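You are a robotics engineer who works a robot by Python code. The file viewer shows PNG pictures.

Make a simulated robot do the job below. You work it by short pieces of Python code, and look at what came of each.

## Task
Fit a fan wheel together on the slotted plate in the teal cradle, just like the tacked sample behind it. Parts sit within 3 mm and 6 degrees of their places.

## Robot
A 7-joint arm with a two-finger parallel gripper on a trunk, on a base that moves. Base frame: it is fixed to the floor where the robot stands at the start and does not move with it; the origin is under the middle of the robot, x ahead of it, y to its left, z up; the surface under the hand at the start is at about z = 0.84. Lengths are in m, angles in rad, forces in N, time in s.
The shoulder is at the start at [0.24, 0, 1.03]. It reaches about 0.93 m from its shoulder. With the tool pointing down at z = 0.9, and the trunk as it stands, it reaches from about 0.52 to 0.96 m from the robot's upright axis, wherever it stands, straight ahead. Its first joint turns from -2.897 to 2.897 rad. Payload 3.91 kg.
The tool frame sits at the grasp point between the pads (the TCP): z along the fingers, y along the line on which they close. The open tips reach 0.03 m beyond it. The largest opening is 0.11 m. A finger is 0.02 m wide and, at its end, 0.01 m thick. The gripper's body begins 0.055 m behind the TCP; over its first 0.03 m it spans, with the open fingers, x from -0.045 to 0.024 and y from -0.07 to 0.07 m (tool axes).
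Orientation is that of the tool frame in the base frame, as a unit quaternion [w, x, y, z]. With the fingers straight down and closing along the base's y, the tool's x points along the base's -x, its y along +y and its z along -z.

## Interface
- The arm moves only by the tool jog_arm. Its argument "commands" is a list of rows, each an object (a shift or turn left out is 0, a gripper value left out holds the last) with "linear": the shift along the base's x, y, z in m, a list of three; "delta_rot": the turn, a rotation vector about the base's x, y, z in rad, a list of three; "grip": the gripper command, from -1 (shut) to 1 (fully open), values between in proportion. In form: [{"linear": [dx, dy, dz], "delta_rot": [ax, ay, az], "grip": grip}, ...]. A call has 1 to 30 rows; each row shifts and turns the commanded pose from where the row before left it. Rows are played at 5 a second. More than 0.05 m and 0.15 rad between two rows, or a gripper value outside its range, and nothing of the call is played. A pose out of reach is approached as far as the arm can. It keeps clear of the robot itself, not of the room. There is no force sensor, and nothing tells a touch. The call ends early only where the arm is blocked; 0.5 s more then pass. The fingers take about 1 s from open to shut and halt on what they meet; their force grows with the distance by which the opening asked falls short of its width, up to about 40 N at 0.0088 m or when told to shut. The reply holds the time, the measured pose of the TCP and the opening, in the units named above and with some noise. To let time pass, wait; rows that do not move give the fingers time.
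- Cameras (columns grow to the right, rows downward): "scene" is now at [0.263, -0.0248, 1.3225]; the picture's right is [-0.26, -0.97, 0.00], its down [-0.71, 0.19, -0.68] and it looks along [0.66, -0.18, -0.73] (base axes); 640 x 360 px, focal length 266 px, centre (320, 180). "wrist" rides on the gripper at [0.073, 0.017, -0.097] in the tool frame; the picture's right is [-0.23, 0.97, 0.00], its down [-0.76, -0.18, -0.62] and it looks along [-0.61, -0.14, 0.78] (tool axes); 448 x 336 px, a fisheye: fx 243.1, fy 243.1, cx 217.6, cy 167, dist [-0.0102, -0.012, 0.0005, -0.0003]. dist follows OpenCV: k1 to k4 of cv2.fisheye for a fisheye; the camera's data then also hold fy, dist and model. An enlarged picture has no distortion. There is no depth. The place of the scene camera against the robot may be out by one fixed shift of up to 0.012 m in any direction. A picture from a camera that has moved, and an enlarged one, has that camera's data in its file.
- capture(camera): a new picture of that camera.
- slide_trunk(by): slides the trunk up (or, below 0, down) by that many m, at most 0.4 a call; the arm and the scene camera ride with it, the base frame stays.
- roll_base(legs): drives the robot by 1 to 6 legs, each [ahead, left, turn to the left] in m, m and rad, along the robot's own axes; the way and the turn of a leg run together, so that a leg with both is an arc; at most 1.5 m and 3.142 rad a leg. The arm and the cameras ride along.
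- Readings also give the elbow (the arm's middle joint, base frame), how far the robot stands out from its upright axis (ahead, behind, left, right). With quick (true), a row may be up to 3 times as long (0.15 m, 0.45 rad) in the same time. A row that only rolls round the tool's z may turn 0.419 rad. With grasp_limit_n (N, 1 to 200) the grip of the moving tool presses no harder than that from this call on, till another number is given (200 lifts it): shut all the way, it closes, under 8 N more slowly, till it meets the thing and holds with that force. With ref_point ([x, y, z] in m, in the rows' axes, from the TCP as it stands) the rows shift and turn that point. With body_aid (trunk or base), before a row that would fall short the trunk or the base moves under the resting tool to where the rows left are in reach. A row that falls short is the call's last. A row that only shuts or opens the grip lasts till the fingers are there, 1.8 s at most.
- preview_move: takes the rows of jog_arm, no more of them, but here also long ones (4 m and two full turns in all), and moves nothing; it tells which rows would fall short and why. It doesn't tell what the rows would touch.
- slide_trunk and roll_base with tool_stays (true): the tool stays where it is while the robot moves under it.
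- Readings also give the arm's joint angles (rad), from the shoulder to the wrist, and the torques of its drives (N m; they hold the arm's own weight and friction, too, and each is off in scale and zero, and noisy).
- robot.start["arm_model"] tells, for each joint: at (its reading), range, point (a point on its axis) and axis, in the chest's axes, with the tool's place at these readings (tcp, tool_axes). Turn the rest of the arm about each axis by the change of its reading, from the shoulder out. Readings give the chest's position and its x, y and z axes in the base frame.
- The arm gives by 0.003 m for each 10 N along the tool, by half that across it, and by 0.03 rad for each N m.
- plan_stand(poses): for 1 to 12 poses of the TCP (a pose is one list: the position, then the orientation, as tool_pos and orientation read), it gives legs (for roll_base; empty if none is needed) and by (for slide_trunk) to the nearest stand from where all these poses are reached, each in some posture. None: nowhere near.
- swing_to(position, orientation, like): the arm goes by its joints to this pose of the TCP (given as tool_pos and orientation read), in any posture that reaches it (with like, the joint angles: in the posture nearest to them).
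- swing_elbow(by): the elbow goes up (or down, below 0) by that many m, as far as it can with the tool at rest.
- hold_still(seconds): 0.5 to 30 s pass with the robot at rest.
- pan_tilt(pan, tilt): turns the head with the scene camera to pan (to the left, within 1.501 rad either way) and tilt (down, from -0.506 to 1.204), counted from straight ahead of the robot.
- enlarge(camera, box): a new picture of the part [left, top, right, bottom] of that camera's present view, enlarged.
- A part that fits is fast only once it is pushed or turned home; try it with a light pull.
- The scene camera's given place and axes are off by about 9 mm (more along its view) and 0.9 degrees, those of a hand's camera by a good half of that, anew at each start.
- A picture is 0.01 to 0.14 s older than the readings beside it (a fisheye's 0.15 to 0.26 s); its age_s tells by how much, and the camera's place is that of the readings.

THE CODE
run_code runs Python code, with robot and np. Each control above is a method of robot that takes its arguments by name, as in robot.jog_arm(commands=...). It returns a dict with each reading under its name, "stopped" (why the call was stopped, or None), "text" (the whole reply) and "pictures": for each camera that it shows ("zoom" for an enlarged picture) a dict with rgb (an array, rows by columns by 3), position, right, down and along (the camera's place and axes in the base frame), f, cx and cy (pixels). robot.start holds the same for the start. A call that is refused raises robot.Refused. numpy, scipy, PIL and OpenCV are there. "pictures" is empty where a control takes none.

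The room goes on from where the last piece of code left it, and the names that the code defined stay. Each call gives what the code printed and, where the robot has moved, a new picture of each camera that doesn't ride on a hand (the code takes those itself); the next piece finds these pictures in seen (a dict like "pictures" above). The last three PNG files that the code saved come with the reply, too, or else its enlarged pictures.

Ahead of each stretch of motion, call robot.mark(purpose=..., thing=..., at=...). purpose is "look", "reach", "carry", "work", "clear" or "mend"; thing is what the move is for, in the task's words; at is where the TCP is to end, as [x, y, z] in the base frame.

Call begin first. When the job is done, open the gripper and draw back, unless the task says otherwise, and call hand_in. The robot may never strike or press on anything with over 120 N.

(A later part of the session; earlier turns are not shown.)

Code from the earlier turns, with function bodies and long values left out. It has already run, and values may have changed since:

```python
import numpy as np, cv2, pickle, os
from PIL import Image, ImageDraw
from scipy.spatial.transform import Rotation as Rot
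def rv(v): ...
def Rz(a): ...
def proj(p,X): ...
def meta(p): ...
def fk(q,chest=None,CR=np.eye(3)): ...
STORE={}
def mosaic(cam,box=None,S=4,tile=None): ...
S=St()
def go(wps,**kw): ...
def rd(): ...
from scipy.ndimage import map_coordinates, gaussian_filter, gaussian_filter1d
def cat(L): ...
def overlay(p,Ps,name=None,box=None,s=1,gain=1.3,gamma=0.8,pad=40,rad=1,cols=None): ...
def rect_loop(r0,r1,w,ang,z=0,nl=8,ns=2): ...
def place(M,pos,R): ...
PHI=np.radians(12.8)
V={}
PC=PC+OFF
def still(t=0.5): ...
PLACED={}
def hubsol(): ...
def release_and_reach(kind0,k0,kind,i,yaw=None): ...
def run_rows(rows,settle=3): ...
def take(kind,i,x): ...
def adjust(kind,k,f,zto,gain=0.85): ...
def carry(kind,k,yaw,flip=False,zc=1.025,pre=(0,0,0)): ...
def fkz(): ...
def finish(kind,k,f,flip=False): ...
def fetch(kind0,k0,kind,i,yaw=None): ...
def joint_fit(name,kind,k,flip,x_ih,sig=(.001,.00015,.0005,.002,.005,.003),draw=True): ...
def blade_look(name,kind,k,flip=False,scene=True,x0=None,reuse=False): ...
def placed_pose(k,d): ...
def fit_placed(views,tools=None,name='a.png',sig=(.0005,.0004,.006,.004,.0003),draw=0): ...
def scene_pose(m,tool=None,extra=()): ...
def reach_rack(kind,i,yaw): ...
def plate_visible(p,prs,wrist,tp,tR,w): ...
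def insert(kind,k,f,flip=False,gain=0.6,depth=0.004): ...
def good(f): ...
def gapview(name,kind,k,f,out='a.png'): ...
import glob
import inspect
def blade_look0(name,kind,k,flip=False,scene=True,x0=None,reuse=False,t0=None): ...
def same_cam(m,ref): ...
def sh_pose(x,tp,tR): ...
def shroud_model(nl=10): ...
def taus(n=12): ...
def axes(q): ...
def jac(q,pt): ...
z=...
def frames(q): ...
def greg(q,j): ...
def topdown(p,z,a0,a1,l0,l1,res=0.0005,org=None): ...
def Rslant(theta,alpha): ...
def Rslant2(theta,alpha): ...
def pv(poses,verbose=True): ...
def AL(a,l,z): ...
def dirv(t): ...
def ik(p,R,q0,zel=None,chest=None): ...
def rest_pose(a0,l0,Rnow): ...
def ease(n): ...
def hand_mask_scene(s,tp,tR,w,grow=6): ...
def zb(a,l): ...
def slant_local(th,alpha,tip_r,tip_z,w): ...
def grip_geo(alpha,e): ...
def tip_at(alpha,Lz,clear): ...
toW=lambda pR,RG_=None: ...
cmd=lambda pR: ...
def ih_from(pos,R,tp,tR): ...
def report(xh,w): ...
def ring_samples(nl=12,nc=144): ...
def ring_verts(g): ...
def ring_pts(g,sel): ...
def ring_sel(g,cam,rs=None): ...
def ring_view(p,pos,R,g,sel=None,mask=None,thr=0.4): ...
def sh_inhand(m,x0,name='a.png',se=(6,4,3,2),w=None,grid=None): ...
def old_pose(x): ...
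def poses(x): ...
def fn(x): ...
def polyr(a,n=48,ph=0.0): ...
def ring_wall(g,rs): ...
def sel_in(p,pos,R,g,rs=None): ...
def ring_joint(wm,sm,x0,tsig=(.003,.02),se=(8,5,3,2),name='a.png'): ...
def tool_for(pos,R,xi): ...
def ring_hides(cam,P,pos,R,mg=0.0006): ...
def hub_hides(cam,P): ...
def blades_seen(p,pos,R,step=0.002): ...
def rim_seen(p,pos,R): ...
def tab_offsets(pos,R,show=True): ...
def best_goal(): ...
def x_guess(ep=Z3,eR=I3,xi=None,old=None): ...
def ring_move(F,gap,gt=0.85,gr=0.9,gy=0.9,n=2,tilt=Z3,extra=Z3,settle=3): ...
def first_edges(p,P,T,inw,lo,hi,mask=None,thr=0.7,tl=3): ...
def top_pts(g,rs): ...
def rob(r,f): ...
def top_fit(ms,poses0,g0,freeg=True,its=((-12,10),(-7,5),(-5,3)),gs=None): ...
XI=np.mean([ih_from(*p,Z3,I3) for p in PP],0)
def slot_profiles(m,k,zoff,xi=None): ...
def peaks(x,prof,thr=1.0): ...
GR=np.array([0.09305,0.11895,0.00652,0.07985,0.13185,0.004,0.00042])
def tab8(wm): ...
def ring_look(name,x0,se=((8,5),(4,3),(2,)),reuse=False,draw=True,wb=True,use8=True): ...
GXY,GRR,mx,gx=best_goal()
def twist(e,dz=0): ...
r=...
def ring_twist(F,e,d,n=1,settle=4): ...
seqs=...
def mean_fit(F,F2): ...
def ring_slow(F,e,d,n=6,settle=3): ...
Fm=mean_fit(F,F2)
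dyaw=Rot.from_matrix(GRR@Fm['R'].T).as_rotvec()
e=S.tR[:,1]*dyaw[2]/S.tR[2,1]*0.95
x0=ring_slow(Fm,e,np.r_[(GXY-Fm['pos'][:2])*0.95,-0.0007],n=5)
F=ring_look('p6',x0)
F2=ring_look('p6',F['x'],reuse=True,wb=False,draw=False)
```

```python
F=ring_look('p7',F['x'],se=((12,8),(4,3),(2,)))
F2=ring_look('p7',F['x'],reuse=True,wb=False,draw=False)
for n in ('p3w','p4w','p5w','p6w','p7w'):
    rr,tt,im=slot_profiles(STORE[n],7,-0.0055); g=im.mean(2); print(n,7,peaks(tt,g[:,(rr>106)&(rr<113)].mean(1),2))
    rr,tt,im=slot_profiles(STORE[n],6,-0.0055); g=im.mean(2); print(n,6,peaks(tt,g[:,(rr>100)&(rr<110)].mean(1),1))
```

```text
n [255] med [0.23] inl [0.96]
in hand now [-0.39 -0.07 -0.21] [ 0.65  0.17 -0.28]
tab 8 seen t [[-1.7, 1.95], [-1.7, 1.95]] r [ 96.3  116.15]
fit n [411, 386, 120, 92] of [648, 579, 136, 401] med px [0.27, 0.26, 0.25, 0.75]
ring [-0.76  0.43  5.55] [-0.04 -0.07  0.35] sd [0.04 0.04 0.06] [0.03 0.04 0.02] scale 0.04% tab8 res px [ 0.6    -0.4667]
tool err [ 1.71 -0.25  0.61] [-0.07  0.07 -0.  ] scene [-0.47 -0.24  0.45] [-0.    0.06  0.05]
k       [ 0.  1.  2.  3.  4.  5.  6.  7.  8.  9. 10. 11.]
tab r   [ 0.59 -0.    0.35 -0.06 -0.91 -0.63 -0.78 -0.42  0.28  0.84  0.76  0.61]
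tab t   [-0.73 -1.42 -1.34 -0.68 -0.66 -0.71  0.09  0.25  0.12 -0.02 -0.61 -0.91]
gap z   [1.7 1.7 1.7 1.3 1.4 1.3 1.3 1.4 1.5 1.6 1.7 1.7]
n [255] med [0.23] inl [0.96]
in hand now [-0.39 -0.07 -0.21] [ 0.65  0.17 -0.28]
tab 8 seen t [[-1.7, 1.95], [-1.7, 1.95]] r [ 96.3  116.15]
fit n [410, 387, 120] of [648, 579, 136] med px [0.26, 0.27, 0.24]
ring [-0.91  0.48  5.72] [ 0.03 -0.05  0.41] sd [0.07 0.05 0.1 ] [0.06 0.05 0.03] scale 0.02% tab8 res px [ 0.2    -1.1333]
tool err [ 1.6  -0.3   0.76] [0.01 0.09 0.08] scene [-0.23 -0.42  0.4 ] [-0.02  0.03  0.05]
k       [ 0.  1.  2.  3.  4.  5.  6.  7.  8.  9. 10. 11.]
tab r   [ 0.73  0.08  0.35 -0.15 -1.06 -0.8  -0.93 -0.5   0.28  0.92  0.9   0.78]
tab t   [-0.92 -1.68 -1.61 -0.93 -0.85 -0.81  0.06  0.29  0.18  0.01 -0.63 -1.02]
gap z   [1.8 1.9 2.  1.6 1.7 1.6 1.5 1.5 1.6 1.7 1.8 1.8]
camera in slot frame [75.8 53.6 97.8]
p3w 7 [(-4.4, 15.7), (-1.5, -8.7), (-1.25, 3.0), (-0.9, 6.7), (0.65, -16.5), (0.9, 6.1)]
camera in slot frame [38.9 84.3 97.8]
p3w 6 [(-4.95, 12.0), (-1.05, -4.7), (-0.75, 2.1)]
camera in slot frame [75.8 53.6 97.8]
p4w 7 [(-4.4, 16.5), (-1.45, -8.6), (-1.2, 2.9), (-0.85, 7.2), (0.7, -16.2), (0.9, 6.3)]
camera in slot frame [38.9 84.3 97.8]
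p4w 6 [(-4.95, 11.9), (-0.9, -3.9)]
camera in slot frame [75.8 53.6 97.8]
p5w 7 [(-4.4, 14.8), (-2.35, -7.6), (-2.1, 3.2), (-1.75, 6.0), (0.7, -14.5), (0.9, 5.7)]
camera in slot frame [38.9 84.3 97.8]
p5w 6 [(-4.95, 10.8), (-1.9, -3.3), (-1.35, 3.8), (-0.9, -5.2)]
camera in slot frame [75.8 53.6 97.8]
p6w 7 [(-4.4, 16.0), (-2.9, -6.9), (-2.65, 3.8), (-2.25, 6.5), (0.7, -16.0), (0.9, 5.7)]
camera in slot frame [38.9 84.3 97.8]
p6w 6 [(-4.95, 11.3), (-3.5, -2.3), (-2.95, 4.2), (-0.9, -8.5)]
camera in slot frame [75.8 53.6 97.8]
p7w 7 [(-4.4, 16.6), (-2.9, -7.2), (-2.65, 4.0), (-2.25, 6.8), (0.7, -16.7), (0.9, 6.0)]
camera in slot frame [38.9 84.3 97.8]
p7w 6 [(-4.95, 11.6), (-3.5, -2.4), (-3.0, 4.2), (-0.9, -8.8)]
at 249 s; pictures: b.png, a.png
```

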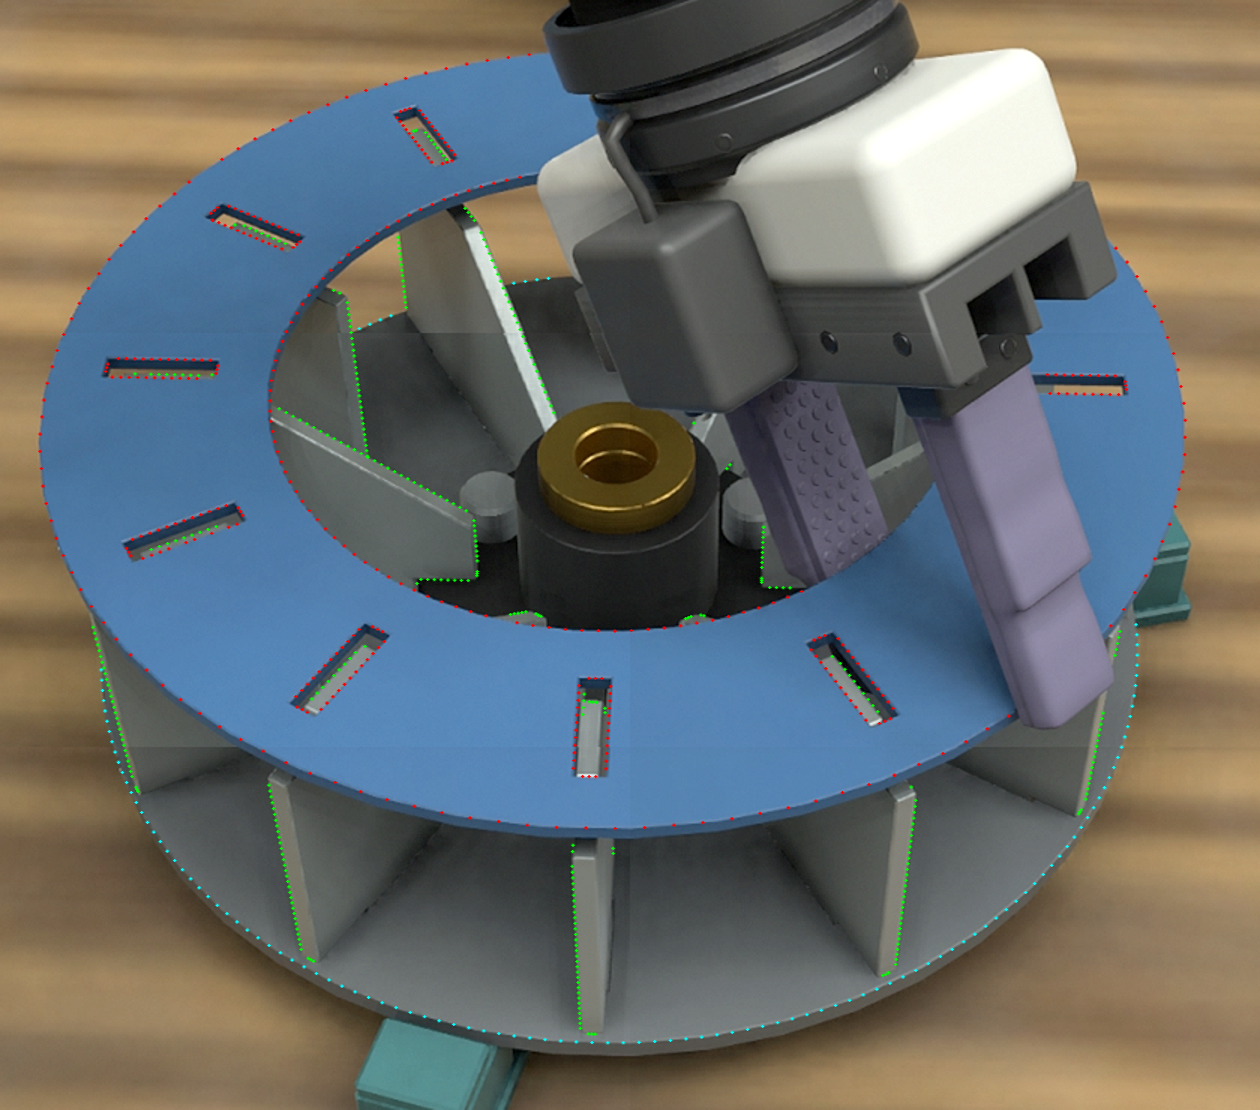

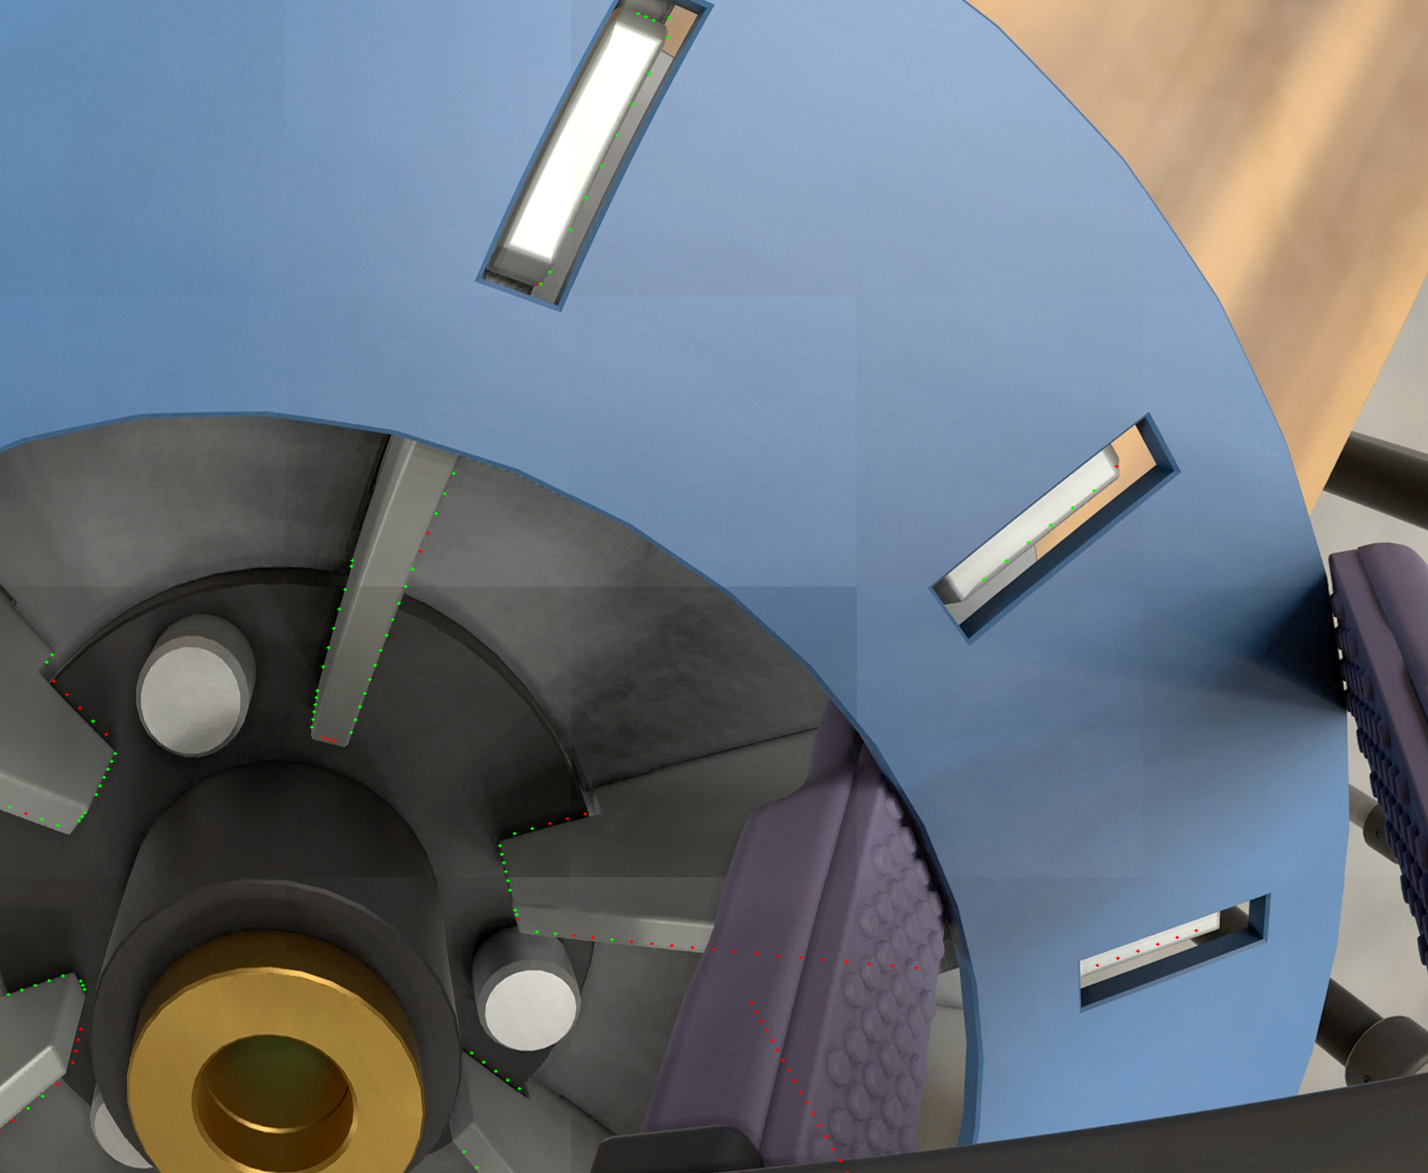

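```python
still(0.6)
F=ring_look('p8',F['x'],se=((12,8),(4,3),(2,)))
F2=ring_look('p8',F['x'],reuse=True,wb=False,draw=False)
def seen67(n):
    import io,contextlib
    with contextlib.redirect_stdout(io.StringIO()):
        rr,tt,im=slot_profiles(STORE[n],7,-0.0055); a=peaks(tt,im.mean(2)[:,(rr>106)&(rr<113)].mean(1),2)
        rr,tt,im=slot_profiles(STORE[n],6,-0.0055); b=peaks(tt,im.mean(2)[:,(rr>100)&(rr<110)].mean(1),1)
    print(7,a); print(6,b)
seen67('p8w')
```

```text
t 250.0 stop None pos [ 0.574  -0.1657  0.9584] err_mm [ 1.3 -0.9  1.6] yaw 117.87 rot_err_deg [ 0.12 -0.08  0.08] w 0.0456
   q [-0.757  1.826  1.461  1.979  0.752  1.491 -0.129] tau [  0.8   15.85 -11.73  -3.47  -0.84  -0.17  -0.04] elbow [0.5148, 0.2132, 1.1267] chest [0.1404, -0.0004, 1.03] base [-0.0024, 0.0004, 0.002]
n [255] med [0.24] inl [0.95]
in hand now [-0.39 -0.07 -0.2 ] [ 0.65  0.17 -0.28]
tab 8 seen t [[-1.65, 2.0], [-1.65, 2.0]] r [ 96.3  116.15]
fit n [403, 364, 119, 108] of [648, 567, 136, 408] med px [0.25, 0.3, 0.27, 0.54]
ring [-0.83  0.35  4.88] [-0.08 -0.05  0.32] sd [0.04 0.04 0.06] [0.04 0.03 0.02] scale 0.04% tab8 res px [ 0.3333 -0.1333]
tool err [ 1.61 -0.28 -0.01] [-0.12  0.1  -0.03] scene [-0.59  0.48  1.14] [0.01 0.07 0.05]
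k       [ 0.  1.  2.  3.  4.  5.  6.  7.  8.  9. 10. 11.]
tab r   [ 0.68  0.11  0.46  0.01 -0.89 -0.67 -0.87 -0.53  0.17  0.77  0.74  0.66]
tab t   [-0.6  -1.35 -1.32 -0.71 -0.71 -0.76  0.07  0.29  0.22  0.12 -0.43 -0.74]
gap z   [1.  1.  0.9 0.5 0.7 0.7 0.7 0.8 0.9 1.  1.1 1.1]
n [255] med [0.24] inl [0.95]
in hand now [-0.39 -0.07 -0.2 ] [ 0.65  0.17 -0.28]
tab 8 seen t [[-1.65, 2.0], [-1.65, 2.0]] r [ 96.3  116.15]
fit n [403, 363, 119] of [648, 564, 136] med px [0.23, 0.31, 0.25]
ring [-1.02  0.44  5.15] [ 0.02 -0.03  0.41] sd [0.07 0.05 0.1 ] [0.06 0.05 0.03] scale 0.02% tab8 res px [ 0.2 -1.2]
tool err [ 1.5  -0.34  0.23] [0.   0.11 0.08] scene [-0.4   0.19  0.98] [-0.01  0.05  0.04]
k       [ 0.  1.  2.  3.  4.  5.  6.  7.  8.  9. 10. 11.]
tab r   [ 0.85  0.18  0.42 -0.14 -1.1  -0.89 -1.04 -0.6   0.22  0.91  0.95  0.87]
tab t   [-0.91 -1.72 -1.7  -1.04 -0.95 -0.88  0.05  0.33  0.27  0.12 -0.53 -0.95]
gap z   [1.2 1.3 1.4 1.  1.1 1.  1.  1.  1.  1.1 1.2 1.2]
7 [(-4.4, 17.5), (-2.85, -7.5), (-2.6, 3.8), (-2.25, 7.2), (0.7, -17.4), (0.9, 6.1)]
6 [(-4.95, 12.2), (-3.55, -2.5), (-3.0, 4.4), (-0.9, -8.9)]
at 250 s; pictures: scene, b.png, a.png
```

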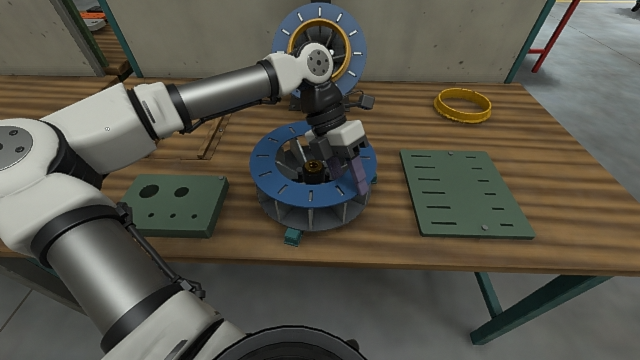

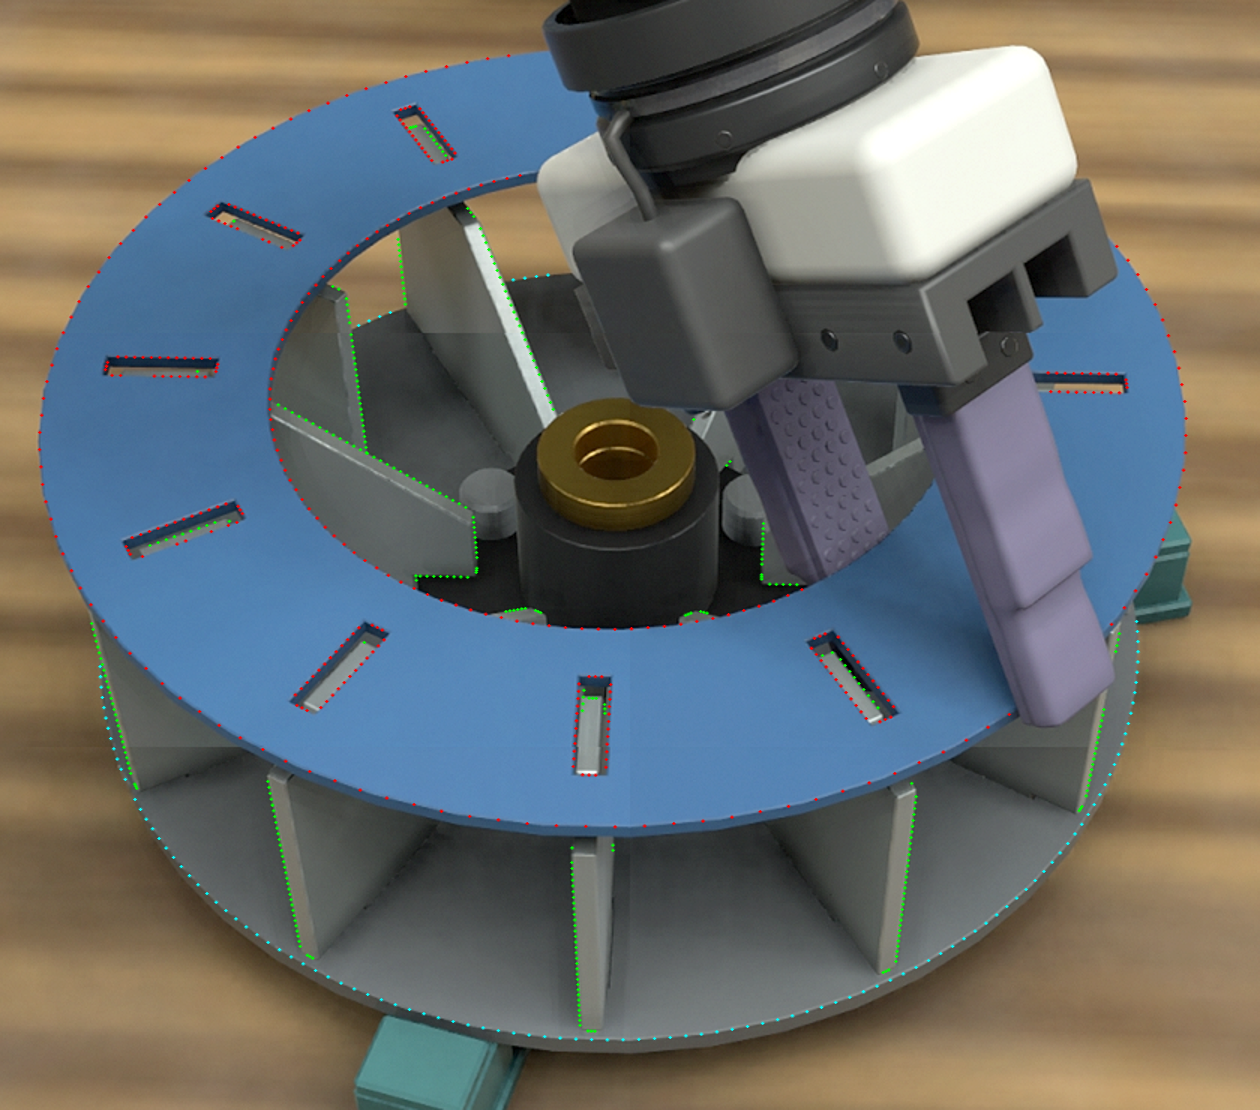

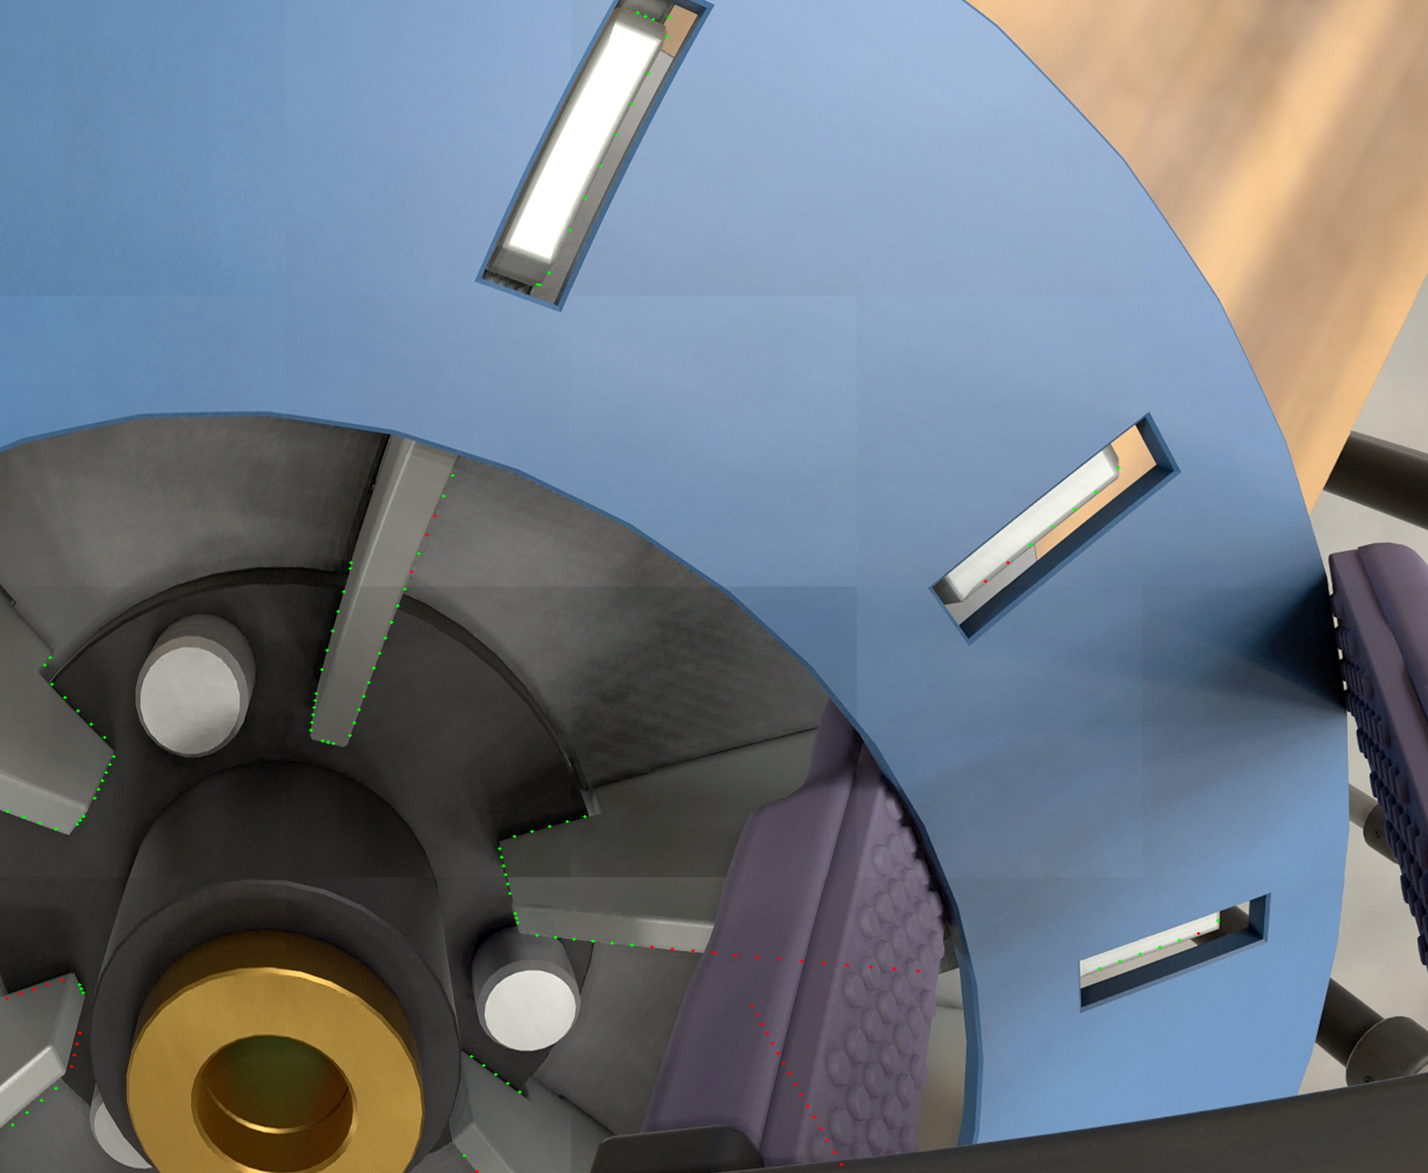

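```python
import io,contextlib
def sil67(wm):
    out=[]
    for k,lo,hi,t0,t1 in ((7,106,113,-4.2,0.4),(6,100,110,-4.75,-1.15)):
        with contextlib.redirect_stdout(io.StringIO()): rr,tt,im=slot_profiles(wm,k,-0.0055)
        pk=[p for p in peaks(tt,im.mean(2)[:,(rr>lo)&(rr<hi)].mean(1),1.5) if t0<p[0]<t1 and p[1]<0]
        if pk: out.append((k,(lo+hi)/2e3,pk[0][0]*1e-3))
    return out
src=inspect.getsource(ring_look).replace("        if use8: o=np.r_[o,","""        for k,r_,t_ in D67:
            pos,R,tp,tR,q,s,g=st(x); Rk=R@Rz((k-6)*np.pi/6); bp,bR=PLACED[k][1]; c=Rk.T@(q['position']-pos); X=Rk.T@(bp+bR@[r_,-0.0025,0.0727-0.00042]-pos)
            o=np.r_[o,((c+(X-c)*(-0.0055-c[2])/(X[2]-c[2]))[1]-t_)/w67]
        if use8: o=np.r_[o,""").replace("use8=True):","use8=True,w67=0.00005):").replace("    s0=scene_guess(sm);","    D67=sil67(wm) if w67 else []; s0=scene_guess(sm);").replace("prior(x)[-2:].round(1)/1.5","prior(x)[13:].round(1)")
exec(src); RL_SRC=src
F=ring_look('p8',F['x'],reuse=True,se=((6,),(4,3),(2,)),draw=False)
F2=ring_look('p8',F['x'],reuse=True,wb=False,draw=False,se=((6,),(4,3),(2,)))
def slot_zooms(name,F,out='a.png',ov=True):
    s=V[name+'s']; ims=[]
    for k in (0,1,2,3,4,5,6,8):
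        uv=proj(s,(PC+Rz(PHI+k*np.pi/6)@[0.106,0,0.075])[None])[0].astype(int); bp,bR=PLACED[k][1]
        T=place(cat(rect_loop(0.0963,0.1157,0.0046,0,z=0.0727,nl=8)),bp,bR)[0]; Sl=place(cat(rect_loop(GR[0],GR[1],GR[2],(k-6)*np.pi/6,z=-0.004,nl=8)),F['pos'],F['R'])[0]
        ims.append(overlay(s,[T,Sl] if ov else [T[:1]],None,[uv[0]-48,uv[1]-48,uv[0]+48,uv[1]+48],4,1.5,0.85))
    Image.fromarray(np.vstack([np.hstack(ims[:4]),np.hstack(ims[4:])])).save(out)
slot_zooms('p8',F)
```

```text
n [255] med [0.24] inl [0.95]
in hand now [-0.39 -0.07 -0.2 ] [ 0.65  0.17 -0.28]
tab 8 seen t [[-1.65, 2.0], [-1.65, 2.0]] r [ 96.3  116.15]
fit n [404, 359, 119, 107] of [648, 566, 136, 399] med px [0.29, 0.37, 0.43, 0.76]
ring [-0.96  0.21  4.66] [ 0.11 -0.22  0.37] sd [0.04 0.04 0.06] [0.04 0.03 0.02] scale 0.00% tab8 res px [0.2 3.4 0.9 0.5]
tool err [ 1.46 -0.49 -0.62] [ 0.09 -0.05  0.03] scene [0.3  1.59 1.43] [ 0.11 -0.02  0.14]
k       [ 0.  1.  2.  3.  4.  5.  6.  7.  8.  9. 10. 11.]
tab r   [ 0.83  0.28  0.61  0.09 -0.89 -0.76 -1.02 -0.71  0.02  0.68  0.74  0.74]
tab t   [-0.6  -1.43 -1.49 -0.94 -0.97 -0.99 -0.09  0.21  0.23  0.19 -0.34 -0.68]
gap z   [1.1 1.2 1.1 0.6 0.5 0.2 0.1 0.1 0.3 0.5 0.8 1. ]
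n [255] med [0.24] inl [0.95]
in hand now [-0.39 -0.07 -0.2 ] [ 0.65  0.17 -0.28]
tab 8 seen t [[-1.65, 2.0], [-1.65, 2.0]] r [ 96.3  116.15]
fit n [402, 369, 119] of [648, 576, 136] med px [0.29, 0.37, 0.43]
ring [-0.97  0.26  4.71] [ 0.11 -0.27  0.4 ] sd [0.07 0.04 0.08] [0.05 0.04 0.03] scale -0.02% tab8 res px [-0.5  2.5  2.2  0.2]
tool err [ 1.47 -0.5  -0.64] [ 0.1  -0.13  0.06] scene [0.28 1.82 1.39] [ 0.13 -0.02  0.13]
k       [ 0.  1.  2.  3.  4.  5.  6.  7.  8.  9. 10. 11.]
tab r   [ 0.82  0.25  0.56  0.05 -0.93 -0.77 -1.02 -0.68  0.07  0.73  0.77  0.76]
tab t   [-0.7  -1.52 -1.56 -0.99 -0.99 -1.   -0.11  0.19  0.19  0.13 -0.43 -0.78]
gap z   [1.2 1.3 1.2 0.6 0.5 0.2 0.1 0.1 0.3 0.6 0.9 1.2]
at 250 s; pictures: a.png
```

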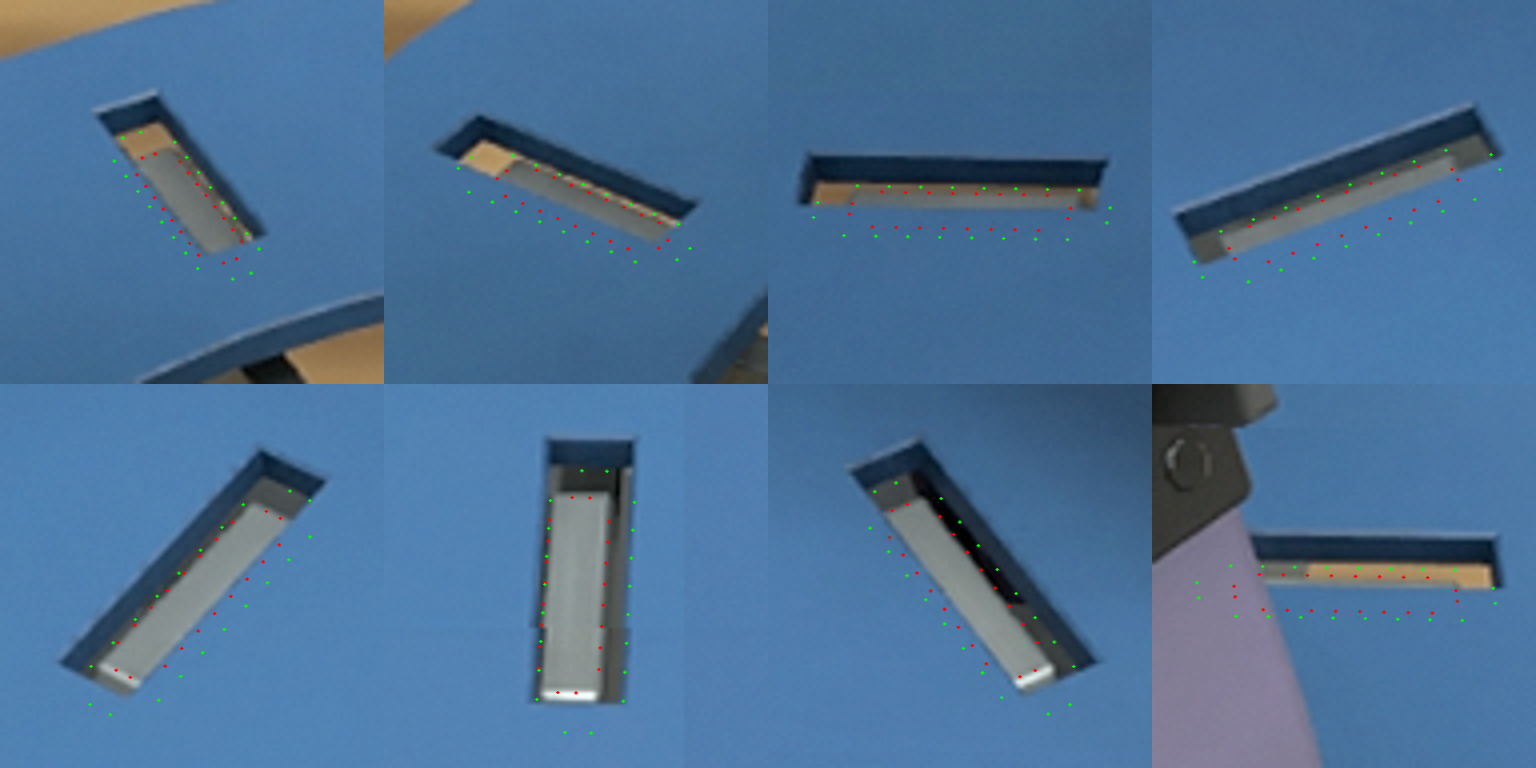

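```python
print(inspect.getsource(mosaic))
r=robot.enlarge(camera='scene',box=[280,165,340,225]); z=r['pictures']['zoom']; print({k:(v if k!='rgb' else v.shape) for k,v in z.items()}); print(r['text'])
r=robot.enlarge(camera='wrist',box=[160,90,220,150]); z=r['pictures']['zoom']; print({k:(v if k!='rgb' else v.shape) for k,v in z.items()})
Image.fromarray(z['rgb']).save('a.png')
```

```text
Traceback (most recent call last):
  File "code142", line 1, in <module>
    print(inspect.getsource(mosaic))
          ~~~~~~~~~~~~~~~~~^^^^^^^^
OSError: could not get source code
at 250 s; pictures: none, as the robot has not moved
```

```python
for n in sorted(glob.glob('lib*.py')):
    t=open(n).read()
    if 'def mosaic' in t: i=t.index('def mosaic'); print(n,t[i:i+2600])
t=open('lib.py').read(); print(t[:3000])
r=robot.enlarge(camera='scene',box=[280,165,340,225]); z=r['pictures']['zoom']; print({k:(v if k!='rgb' else v.shape) for k,v in z.items()}); print(r['text'])
r=robot.enlarge(camera='wrist',box=[160,90,220,150]); z=r['pictures']['zoom']; print({k:(v if k!='rgb' else v.shape) for k,v in z.items()})
Image.fromarray(z['rgb']).save('a.png')
```

```text
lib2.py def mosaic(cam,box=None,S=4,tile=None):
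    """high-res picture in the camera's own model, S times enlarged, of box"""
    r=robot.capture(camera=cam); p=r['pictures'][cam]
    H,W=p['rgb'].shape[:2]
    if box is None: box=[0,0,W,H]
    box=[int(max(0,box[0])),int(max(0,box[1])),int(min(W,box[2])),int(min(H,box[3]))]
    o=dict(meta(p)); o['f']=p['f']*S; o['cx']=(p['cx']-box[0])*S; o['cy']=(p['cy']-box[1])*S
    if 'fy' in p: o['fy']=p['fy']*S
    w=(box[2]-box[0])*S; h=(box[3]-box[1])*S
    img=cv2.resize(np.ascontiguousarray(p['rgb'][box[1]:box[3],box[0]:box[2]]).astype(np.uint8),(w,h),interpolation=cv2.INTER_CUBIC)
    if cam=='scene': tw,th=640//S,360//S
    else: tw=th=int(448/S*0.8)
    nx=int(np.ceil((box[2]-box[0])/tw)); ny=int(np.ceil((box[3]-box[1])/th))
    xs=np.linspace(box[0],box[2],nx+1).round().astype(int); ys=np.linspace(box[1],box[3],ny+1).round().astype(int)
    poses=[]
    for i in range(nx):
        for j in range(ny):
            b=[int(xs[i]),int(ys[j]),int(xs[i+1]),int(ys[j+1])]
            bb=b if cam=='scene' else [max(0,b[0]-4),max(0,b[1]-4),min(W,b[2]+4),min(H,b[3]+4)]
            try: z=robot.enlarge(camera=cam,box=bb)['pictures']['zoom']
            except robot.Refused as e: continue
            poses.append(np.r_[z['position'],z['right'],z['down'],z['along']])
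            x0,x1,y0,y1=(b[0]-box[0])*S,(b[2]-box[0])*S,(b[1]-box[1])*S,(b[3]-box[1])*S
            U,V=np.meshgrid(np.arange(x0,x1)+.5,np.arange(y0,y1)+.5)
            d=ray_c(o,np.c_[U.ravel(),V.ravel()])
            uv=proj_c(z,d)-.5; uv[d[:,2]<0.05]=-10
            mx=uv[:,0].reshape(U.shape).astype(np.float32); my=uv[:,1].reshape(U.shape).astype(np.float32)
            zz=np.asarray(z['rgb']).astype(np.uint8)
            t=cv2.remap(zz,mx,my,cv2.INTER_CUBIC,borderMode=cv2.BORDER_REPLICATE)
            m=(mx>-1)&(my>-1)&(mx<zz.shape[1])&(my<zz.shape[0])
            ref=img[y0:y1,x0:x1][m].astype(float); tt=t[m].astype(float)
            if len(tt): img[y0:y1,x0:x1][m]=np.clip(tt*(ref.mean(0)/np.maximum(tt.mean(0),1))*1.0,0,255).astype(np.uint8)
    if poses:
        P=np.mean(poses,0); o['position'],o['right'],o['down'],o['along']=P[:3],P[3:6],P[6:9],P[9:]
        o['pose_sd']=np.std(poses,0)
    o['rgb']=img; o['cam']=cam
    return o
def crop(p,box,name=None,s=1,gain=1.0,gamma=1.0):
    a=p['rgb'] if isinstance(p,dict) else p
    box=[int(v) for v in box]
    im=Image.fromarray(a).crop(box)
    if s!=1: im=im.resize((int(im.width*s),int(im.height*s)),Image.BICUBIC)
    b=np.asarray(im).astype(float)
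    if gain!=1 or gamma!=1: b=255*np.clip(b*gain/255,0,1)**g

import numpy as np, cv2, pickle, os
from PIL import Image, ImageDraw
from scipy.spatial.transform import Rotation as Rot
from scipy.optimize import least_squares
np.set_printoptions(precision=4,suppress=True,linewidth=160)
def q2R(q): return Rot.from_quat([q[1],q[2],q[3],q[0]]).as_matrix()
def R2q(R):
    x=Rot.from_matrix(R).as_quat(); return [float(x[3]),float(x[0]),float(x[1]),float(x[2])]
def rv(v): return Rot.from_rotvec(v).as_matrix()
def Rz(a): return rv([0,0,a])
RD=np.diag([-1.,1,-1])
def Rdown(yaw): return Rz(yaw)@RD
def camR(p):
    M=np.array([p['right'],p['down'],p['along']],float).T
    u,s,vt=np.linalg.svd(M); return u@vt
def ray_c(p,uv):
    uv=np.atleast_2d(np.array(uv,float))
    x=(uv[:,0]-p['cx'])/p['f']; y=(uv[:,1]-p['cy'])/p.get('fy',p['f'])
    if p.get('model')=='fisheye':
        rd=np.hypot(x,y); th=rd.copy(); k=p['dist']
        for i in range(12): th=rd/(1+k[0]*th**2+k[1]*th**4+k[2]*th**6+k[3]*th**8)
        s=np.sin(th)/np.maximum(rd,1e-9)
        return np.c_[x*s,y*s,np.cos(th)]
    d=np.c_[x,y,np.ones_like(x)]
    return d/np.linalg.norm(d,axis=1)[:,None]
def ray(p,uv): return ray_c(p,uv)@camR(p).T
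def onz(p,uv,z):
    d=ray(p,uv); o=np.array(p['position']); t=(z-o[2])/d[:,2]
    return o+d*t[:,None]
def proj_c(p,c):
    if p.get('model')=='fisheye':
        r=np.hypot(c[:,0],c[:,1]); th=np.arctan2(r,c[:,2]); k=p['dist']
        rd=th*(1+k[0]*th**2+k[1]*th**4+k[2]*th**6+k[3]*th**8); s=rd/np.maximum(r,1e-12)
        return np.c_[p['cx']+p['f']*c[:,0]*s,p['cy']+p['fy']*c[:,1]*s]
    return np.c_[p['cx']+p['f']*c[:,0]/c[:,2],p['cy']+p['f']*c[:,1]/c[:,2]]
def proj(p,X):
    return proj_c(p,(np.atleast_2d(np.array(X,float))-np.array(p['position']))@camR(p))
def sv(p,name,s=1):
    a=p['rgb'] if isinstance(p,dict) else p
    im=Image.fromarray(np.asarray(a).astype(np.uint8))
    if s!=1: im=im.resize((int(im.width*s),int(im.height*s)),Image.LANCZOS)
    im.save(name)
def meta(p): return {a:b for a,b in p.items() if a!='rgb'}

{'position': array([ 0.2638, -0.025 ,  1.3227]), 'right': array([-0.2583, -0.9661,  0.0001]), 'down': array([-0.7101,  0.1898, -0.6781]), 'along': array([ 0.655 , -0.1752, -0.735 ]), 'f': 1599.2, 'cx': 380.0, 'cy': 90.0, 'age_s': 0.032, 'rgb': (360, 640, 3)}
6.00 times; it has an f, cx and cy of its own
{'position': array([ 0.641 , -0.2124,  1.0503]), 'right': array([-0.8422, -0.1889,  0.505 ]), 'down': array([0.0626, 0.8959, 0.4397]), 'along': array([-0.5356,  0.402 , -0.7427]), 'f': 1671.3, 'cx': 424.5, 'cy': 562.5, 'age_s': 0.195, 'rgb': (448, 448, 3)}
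at 250 s; pictures: a.png
```

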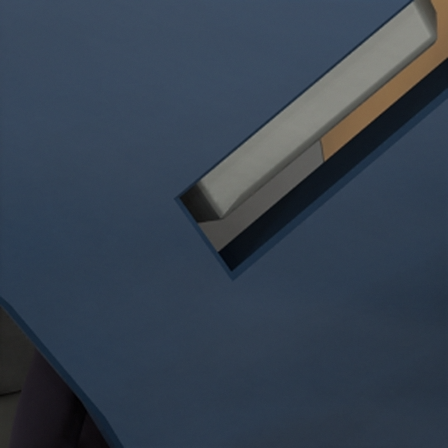

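```python
m=STORE['p8s']
def tile_shift(m,box):
    z=robot.enlarge(camera='scene',box=box)['pictures']['zoom']; H,W=m['rgb'].shape[:2]
    U,Vv=np.meshgrid(np.arange(W)+.5,np.arange(H)+.5); mx=((U-m['cx'])/m['f']*z['f']+z['cx']-.5).astype(np.float32); my=((Vv-m['cy'])/m['f']*z['f']+z['cy']-.5).astype(np.float32)
    t=cv2.remap(np.asarray(z['rgb']).astype(np.uint8),mx,my,cv2.INTER_CUBIC); ok=(mx>2)&(my>2)&(mx<637)&(my<357); out=[]
    for y0 in range(0,H-60,70):
        row=[]
        for x0 in range(0,W-100,120):
            if ok[y0:y0+70,x0:x0+120].all():
                a=gaussian_filter(m['rgb'][y0:y0+70,x0:x0+120].astype(float).mean(2),1); b=gaussian_filter(t[y0:y0+70,x0:x0+120].astype(float).mean(2),1)
                gy,gx=np.gradient((a+b)/2); A=np.c_[gx.ravel(),gy.ravel(),a.ravel(),np.ones(a.size)]; c=np.linalg.lstsq(A,(a-b).ravel(),rcond=None)[0]; row.append((x0,y0,round(c[0],2),round(c[1],2)))
        if row: out.append(row)
    print(box,z['f'],z['cx'],z['cy'],z['age_s'])
    for r in out: print('   ',[tuple(float(v) for v in a) for a in r])
for b in ([260,170,366,230],[262,171,368,231],[240,120,346,180],[290,140,396,200],[235,152,315,198],[235,198,315,245],[315,198,395,245]): tile_shift(m,b)
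```

```text
[260, 170, 366, 230] 1599.2 362.0 60.0 0.032
    [(240.0, 420.0, 0.31, -0.03), (360.0, 420.0, 0.31, -0.14), (480.0, 420.0, -0.04, -0.08), (600.0, 420.0, 0.16, -0.05)]
    [(240.0, 490.0, 0.12, -0.02), (360.0, 490.0, 0.19, -0.08), (480.0, 490.0, 0.22, 0.11), (600.0, 490.0, 0.17, -0.11)]
    [(240.0, 560.0, -0.22, 0.02), (360.0, 560.0, -0.4, 0.02), (480.0, 560.0, 0.18, 0.01), (600.0, 560.0, -0.13, 0.03)]
    [(240.0, 630.0, -0.25, 0.31), (360.0, 630.0, -0.8, 0.22), (480.0, 630.0, 0.4, 0.32), (600.0, 630.0, -0.11, 0.07)]
[262, 171, 368, 231] 1599.2 350.0 54.0 0.032
    [(240.0, 420.0, 0.38, -0.01), (360.0, 420.0, 0.16, -0.16), (480.0, 420.0, 0.04, -0.18), (600.0, 420.0, 0.17, -0.09)]
    [(240.0, 490.0, 0.18, -0.06), (360.0, 490.0, 0.25, -0.13), (480.0, 490.0, 0.5, 0.2), (600.0, 490.0, 0.17, -0.06)]
    [(240.0, 560.0, -0.27, 0.01), (360.0, 560.0, -0.42, 0.02), (480.0, 560.0, 0.17, -0.01), (600.0, 560.0, -0.12, 0.05)]
    [(240.0, 630.0, -0.25, 0.22), (360.0, 630.0, -0.69, 0.3), (480.0, 630.0, 0.56, 0.26), (600.0, 630.0, -0.1, 0.09)]
[240, 120, 346, 180] 1599.2 482.0 360.0 0.032
    [(120.0, 140.0, -0.08, -0.02), (240.0, 140.0, 0.07, 0.06), (360.0, 140.0, -0.3, -0.05), (480.0, 140.0, -0.21, -0.19)]
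    [(120.0, 210.0, 0.12, 0.03), (240.0, 210.0, -0.13, -0.03), (360.0, 210.0, -0.23, 0.18), (480.0, 210.0, -0.23, -0.08)]
    [(120.0, 280.0, 0.2, 0.07), (240.0, 280.0, 0.26, -0.1), (360.0, 280.0, 0.3, 0.01), (480.0, 280.0, 0.02, -0.19)]
    [(120.0, 350.0, 0.12, 0.08), (240.0, 350.0, 0.43, 0.07), (360.0, 350.0, 0.3, -0.03), (480.0, 350.0, 0.15, -0.08)]
[290, 140, 396, 200] 1599.2 182.0 240.0 0.032
    [(360.0, 280.0, 0.3, 0.03), (480.0, 280.0, 0.04, -0.03), (600.0, 280.0, 0.07, -0.02), (720.0, 280.0, 0.22, -0.12), (840.0, 280.0, 0.12, -0.07)]
    [(360.0, 350.0, 0.34, -0.04), (480.0, 350.0, 0.11, -0.04), (600.0, 350.0, 0.03, -0.1), (720.0, 350.0, 0.41, 0.15), (840.0, 350.0, 0.24, 0.04)]
    [(360.0, 420.0, 0.22, -0.17), (480.0, 420.0, 0.06, -0.17), (600.0, 420.0, 0.18, 0.04), (720.0, 420.0, 0.25, -0.01), (840.0, 420.0, 0.29, -0.02)]
    [(360.0, 490.0, 0.23, -0.01), (480.0, 490.0, 0.24, 0.26), (600.0, 490.0, 0.24, 0.0), (720.0, 490.0, 0.23, 0.08), (840.0, 490.0, 0.73, -0.06)]
[235, 152, 315, 198] 2085.9 672.2 219.1 0.032
    [(0.0, 350.0, 0.05, 0.15), (120.0, 350.0, 0.0, -0.01), (240.0, 350.0, -0.01, 0.01), (360.0, 350.0, 0.0, -0.0)]
    [(0.0, 420.0, 0.04, -0.01), (120.0, 420.0, 0.02, 0.01), (240.0, 420.0, -0.02, 0.0), (360.0, 420.0, -0.01, -0.0)]
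[235, 198, 315, 245] 2041.5 664.7 -137.9 0.032
    [(0.0, 560.0, 0.08, 0.03), (120.0, 560.0, -0.0, 0.0), (240.0, 560.0, -0.0, -0.0), (360.0, 560.0, 0.0, -0.01)]
    [(0.0, 630.0, 0.06, -0.05), (120.0, 630.0, -0.14, -0.15), (240.0, 630.0, -0.0, 0.04), (360.0, 630.0, 0.0, 0.03)]
    [(0.0, 700.0, -0.0, 0.03), (120.0, 700.0, -0.09, 0.01), (240.0, 700.0, 0.02, 0.01), (360.0, 700.0, -0.0, 0.0)]
[315, 198, 395, 245] 2041.5 51.9 -137.9 0.032
    [(480.0, 560.0, 0.04, -0.01), (600.0, 560.0, -0.01, -0.0), (720.0, 560.0, 0.01, -0.01), (840.0, 560.0, 0.01, -0.01)]
    [(480.0, 630.0, -0.11, -0.18), (600.0, 630.0, 0.0, 0.01), (720.0, 630.0, -0.05, 0.04), (840.0, 630.0, 0.18, -0.05)]
    [(480.0, 700.0, -0.03, 0.01), (600.0, 700.0, 0.01, -0.01), (720.0, 700.0, 0.11, -0.04), (840.0, 700.0, -0.11, -0.04)]
at 250 s; pictures: 2807_zoom.png, 2808_zoom.png, 2809_zoom.png
```

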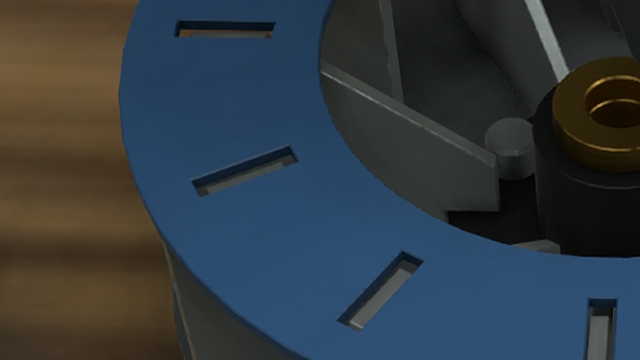

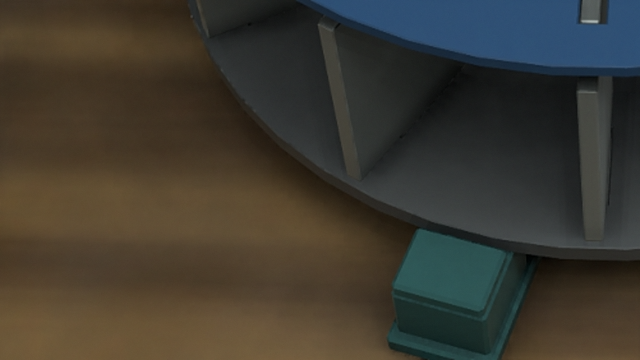

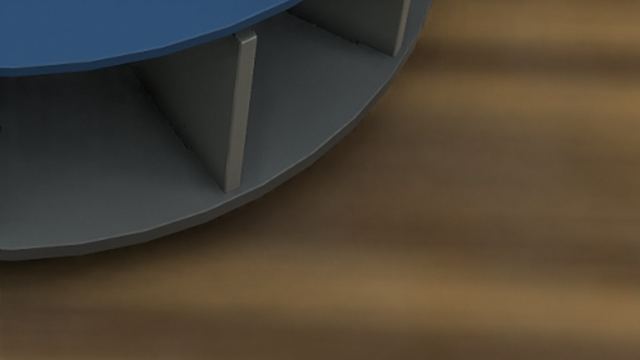

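```python
def scene6(name,box):
    S6=6; r=robot.capture(camera='scene'); p=r['pictures']['scene']; o=dict(meta(p)); W,H=(box[2]-box[0])*6,(box[3]-box[1])*6
    img=cv2.resize(np.ascontiguousarray(p['rgb'][box[1]:box[3],box[0]:box[2]]).astype(np.uint8),(W,H),interpolation=cv2.INTER_CUBIC); poses=[]
    xs=np.linspace(box[0],box[2],int(np.ceil((box[2]-box[0])/102))+1).round().astype(int); ys=np.linspace(box[1],box[3],int(np.ceil((box[3]-box[1])/58))+1).round().astype(int)
    for i in range(len(xs)-1):
        for j in range(len(ys)-1):
            cx=int(np.clip((xs[i]+xs[i+1])//2,54,586)); cy=int(np.clip((ys[j]+ys[j+1])//2,30,330))
            z=robot.enlarge(camera='scene',box=[cx-53,cy-30,cx+53,cy+30])['pictures']['zoom']; assert abs(z['f']-1599.2)<.2
            poses.append(np.r_[z['position'],z['right'],z['down'],z['along']]); ox=int(round(z['cx']-(320-xs[i])*6)); oy=int(round(z['cy']-(180-ys[j])*6))
            w,h=(xs[i+1]-xs[i])*6,(ys[j+1]-ys[j])*6; t=np.asarray(z['rgb'])[oy:oy+h,ox:ox+w].astype(float); x0,y0=(xs[i]-box[0])*6,(ys[j]-box[1])*6
            ref=img[y0:y0+h,x0:x0+w].astype(float); img[y0:y0+h,x0:x0+w]=np.clip(t*ref.mean((0,1))/t.mean((0,1)),0,255).astype(np.uint8)
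    P=np.mean(poses,0); o.update(position=P[:3],right=P[3:6],down=P[6:9],along=P[9:],f=1599.2,cx=(320-box[0])*6.,cy=(180-box[1])*6.,rgb=img,cam='scene',rd=rd(),cp=S.cp.copy(),cR=S.cR.copy()); STORE[name]=o; return o
exec(RL_SRC.replace("shot(name+'s','scene',[235,105,395,245],6)","scene6(name+'s',[235,105,395,245])"))
print(STORE['p8s']['f'])
F=ring_look('p9',F['x'],se=((6,),(4,3),(2,)),w67=0.0001)
F2=ring_look('p9',F['x'],reuse=True,wb=False,draw=False,se=((6,),(4,3),(2,)),w67=None)
slot_zooms('p9',F2,'c.png')
```

```text
1599.0
n [255] med [0.23] inl [0.96]
in hand now [-0.39 -0.07 -0.2 ] [ 0.65  0.17 -0.28]
tab 8 seen t [[-1.65, 2.0], [-1.65, 2.0]] r [ 96.3  116.15]
fit n [414, 360, 120, 108] of [648, 564, 136, 394] med px [0.29, 0.34, 0.33, 0.66]
ring [-1.    0.28  4.79] [ 0.05 -0.18  0.42] sd [0.04 0.04 0.06] [0.04 0.03 0.02] scale 0.01% tab8 res px [1.2 3.2 1.3 0.8]
tool err [ 1.48 -0.51 -0.39] [ 0.02 -0.03  0.08] scene [0.27 1.43 1.41] [ 0.1  -0.02  0.08]
k       [ 0.  1.  2.  3.  4.  5.  6.  7.  8.  9. 10. 11.]
tab r   [ 0.85  0.27  0.56  0.02 -0.97 -0.81 -1.05 -0.69  0.07  0.75  0.81  0.8 ]
tab t   [-0.77 -1.6  -1.65 -1.07 -1.06 -1.04 -0.13  0.18  0.18  0.11 -0.46 -0.83]
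gap z   [1.1 1.2 1.1 0.6 0.6 0.4 0.3 0.4 0.5 0.7 1.  1.1]
n [255] med [0.23] inl [0.96]
in hand now [-0.39 -0.07 -0.2 ] [ 0.65  0.17 -0.28]
tab 8 seen t [[-1.65, 2.0], [-1.65, 2.0]] r [ 96.3  116.15]
fit n [413, 353, 120] of [648, 555, 136] med px [0.23, 0.22, 0.27]
ring [-1.1   0.45  5.23] [ 0.02 -0.04  0.46] sd [0.07 0.05 0.1 ] [0.06 0.05 0.03] scale 0.02% tab8 res px [ 0.2 -1.4]
tool err [ 1.45 -0.4   0.29] [0.01 0.11 0.13] scene [-0.07  0.22  1.02] [-0.01  0.01  0.03]
k       [ 0.  1.  2.  3.  4.  5.  6.  7.  8.  9. 10. 11.]
tab r   [ 0.92  0.23  0.43 -0.16 -1.16 -0.97 -1.12 -0.66  0.2   0.94  1.01  0.95]
tab t   [-1.02 -1.87 -1.87 -1.21 -1.09 -0.98 -0.01  0.31  0.27  0.12 -0.56 -1.02]
gap z   [1.3 1.4 1.5 1.1 1.2 1.1 1.1 1.1 1.1 1.2 1.3 1.3]
at 250 s; pictures: b.png, a.png, c.png
```

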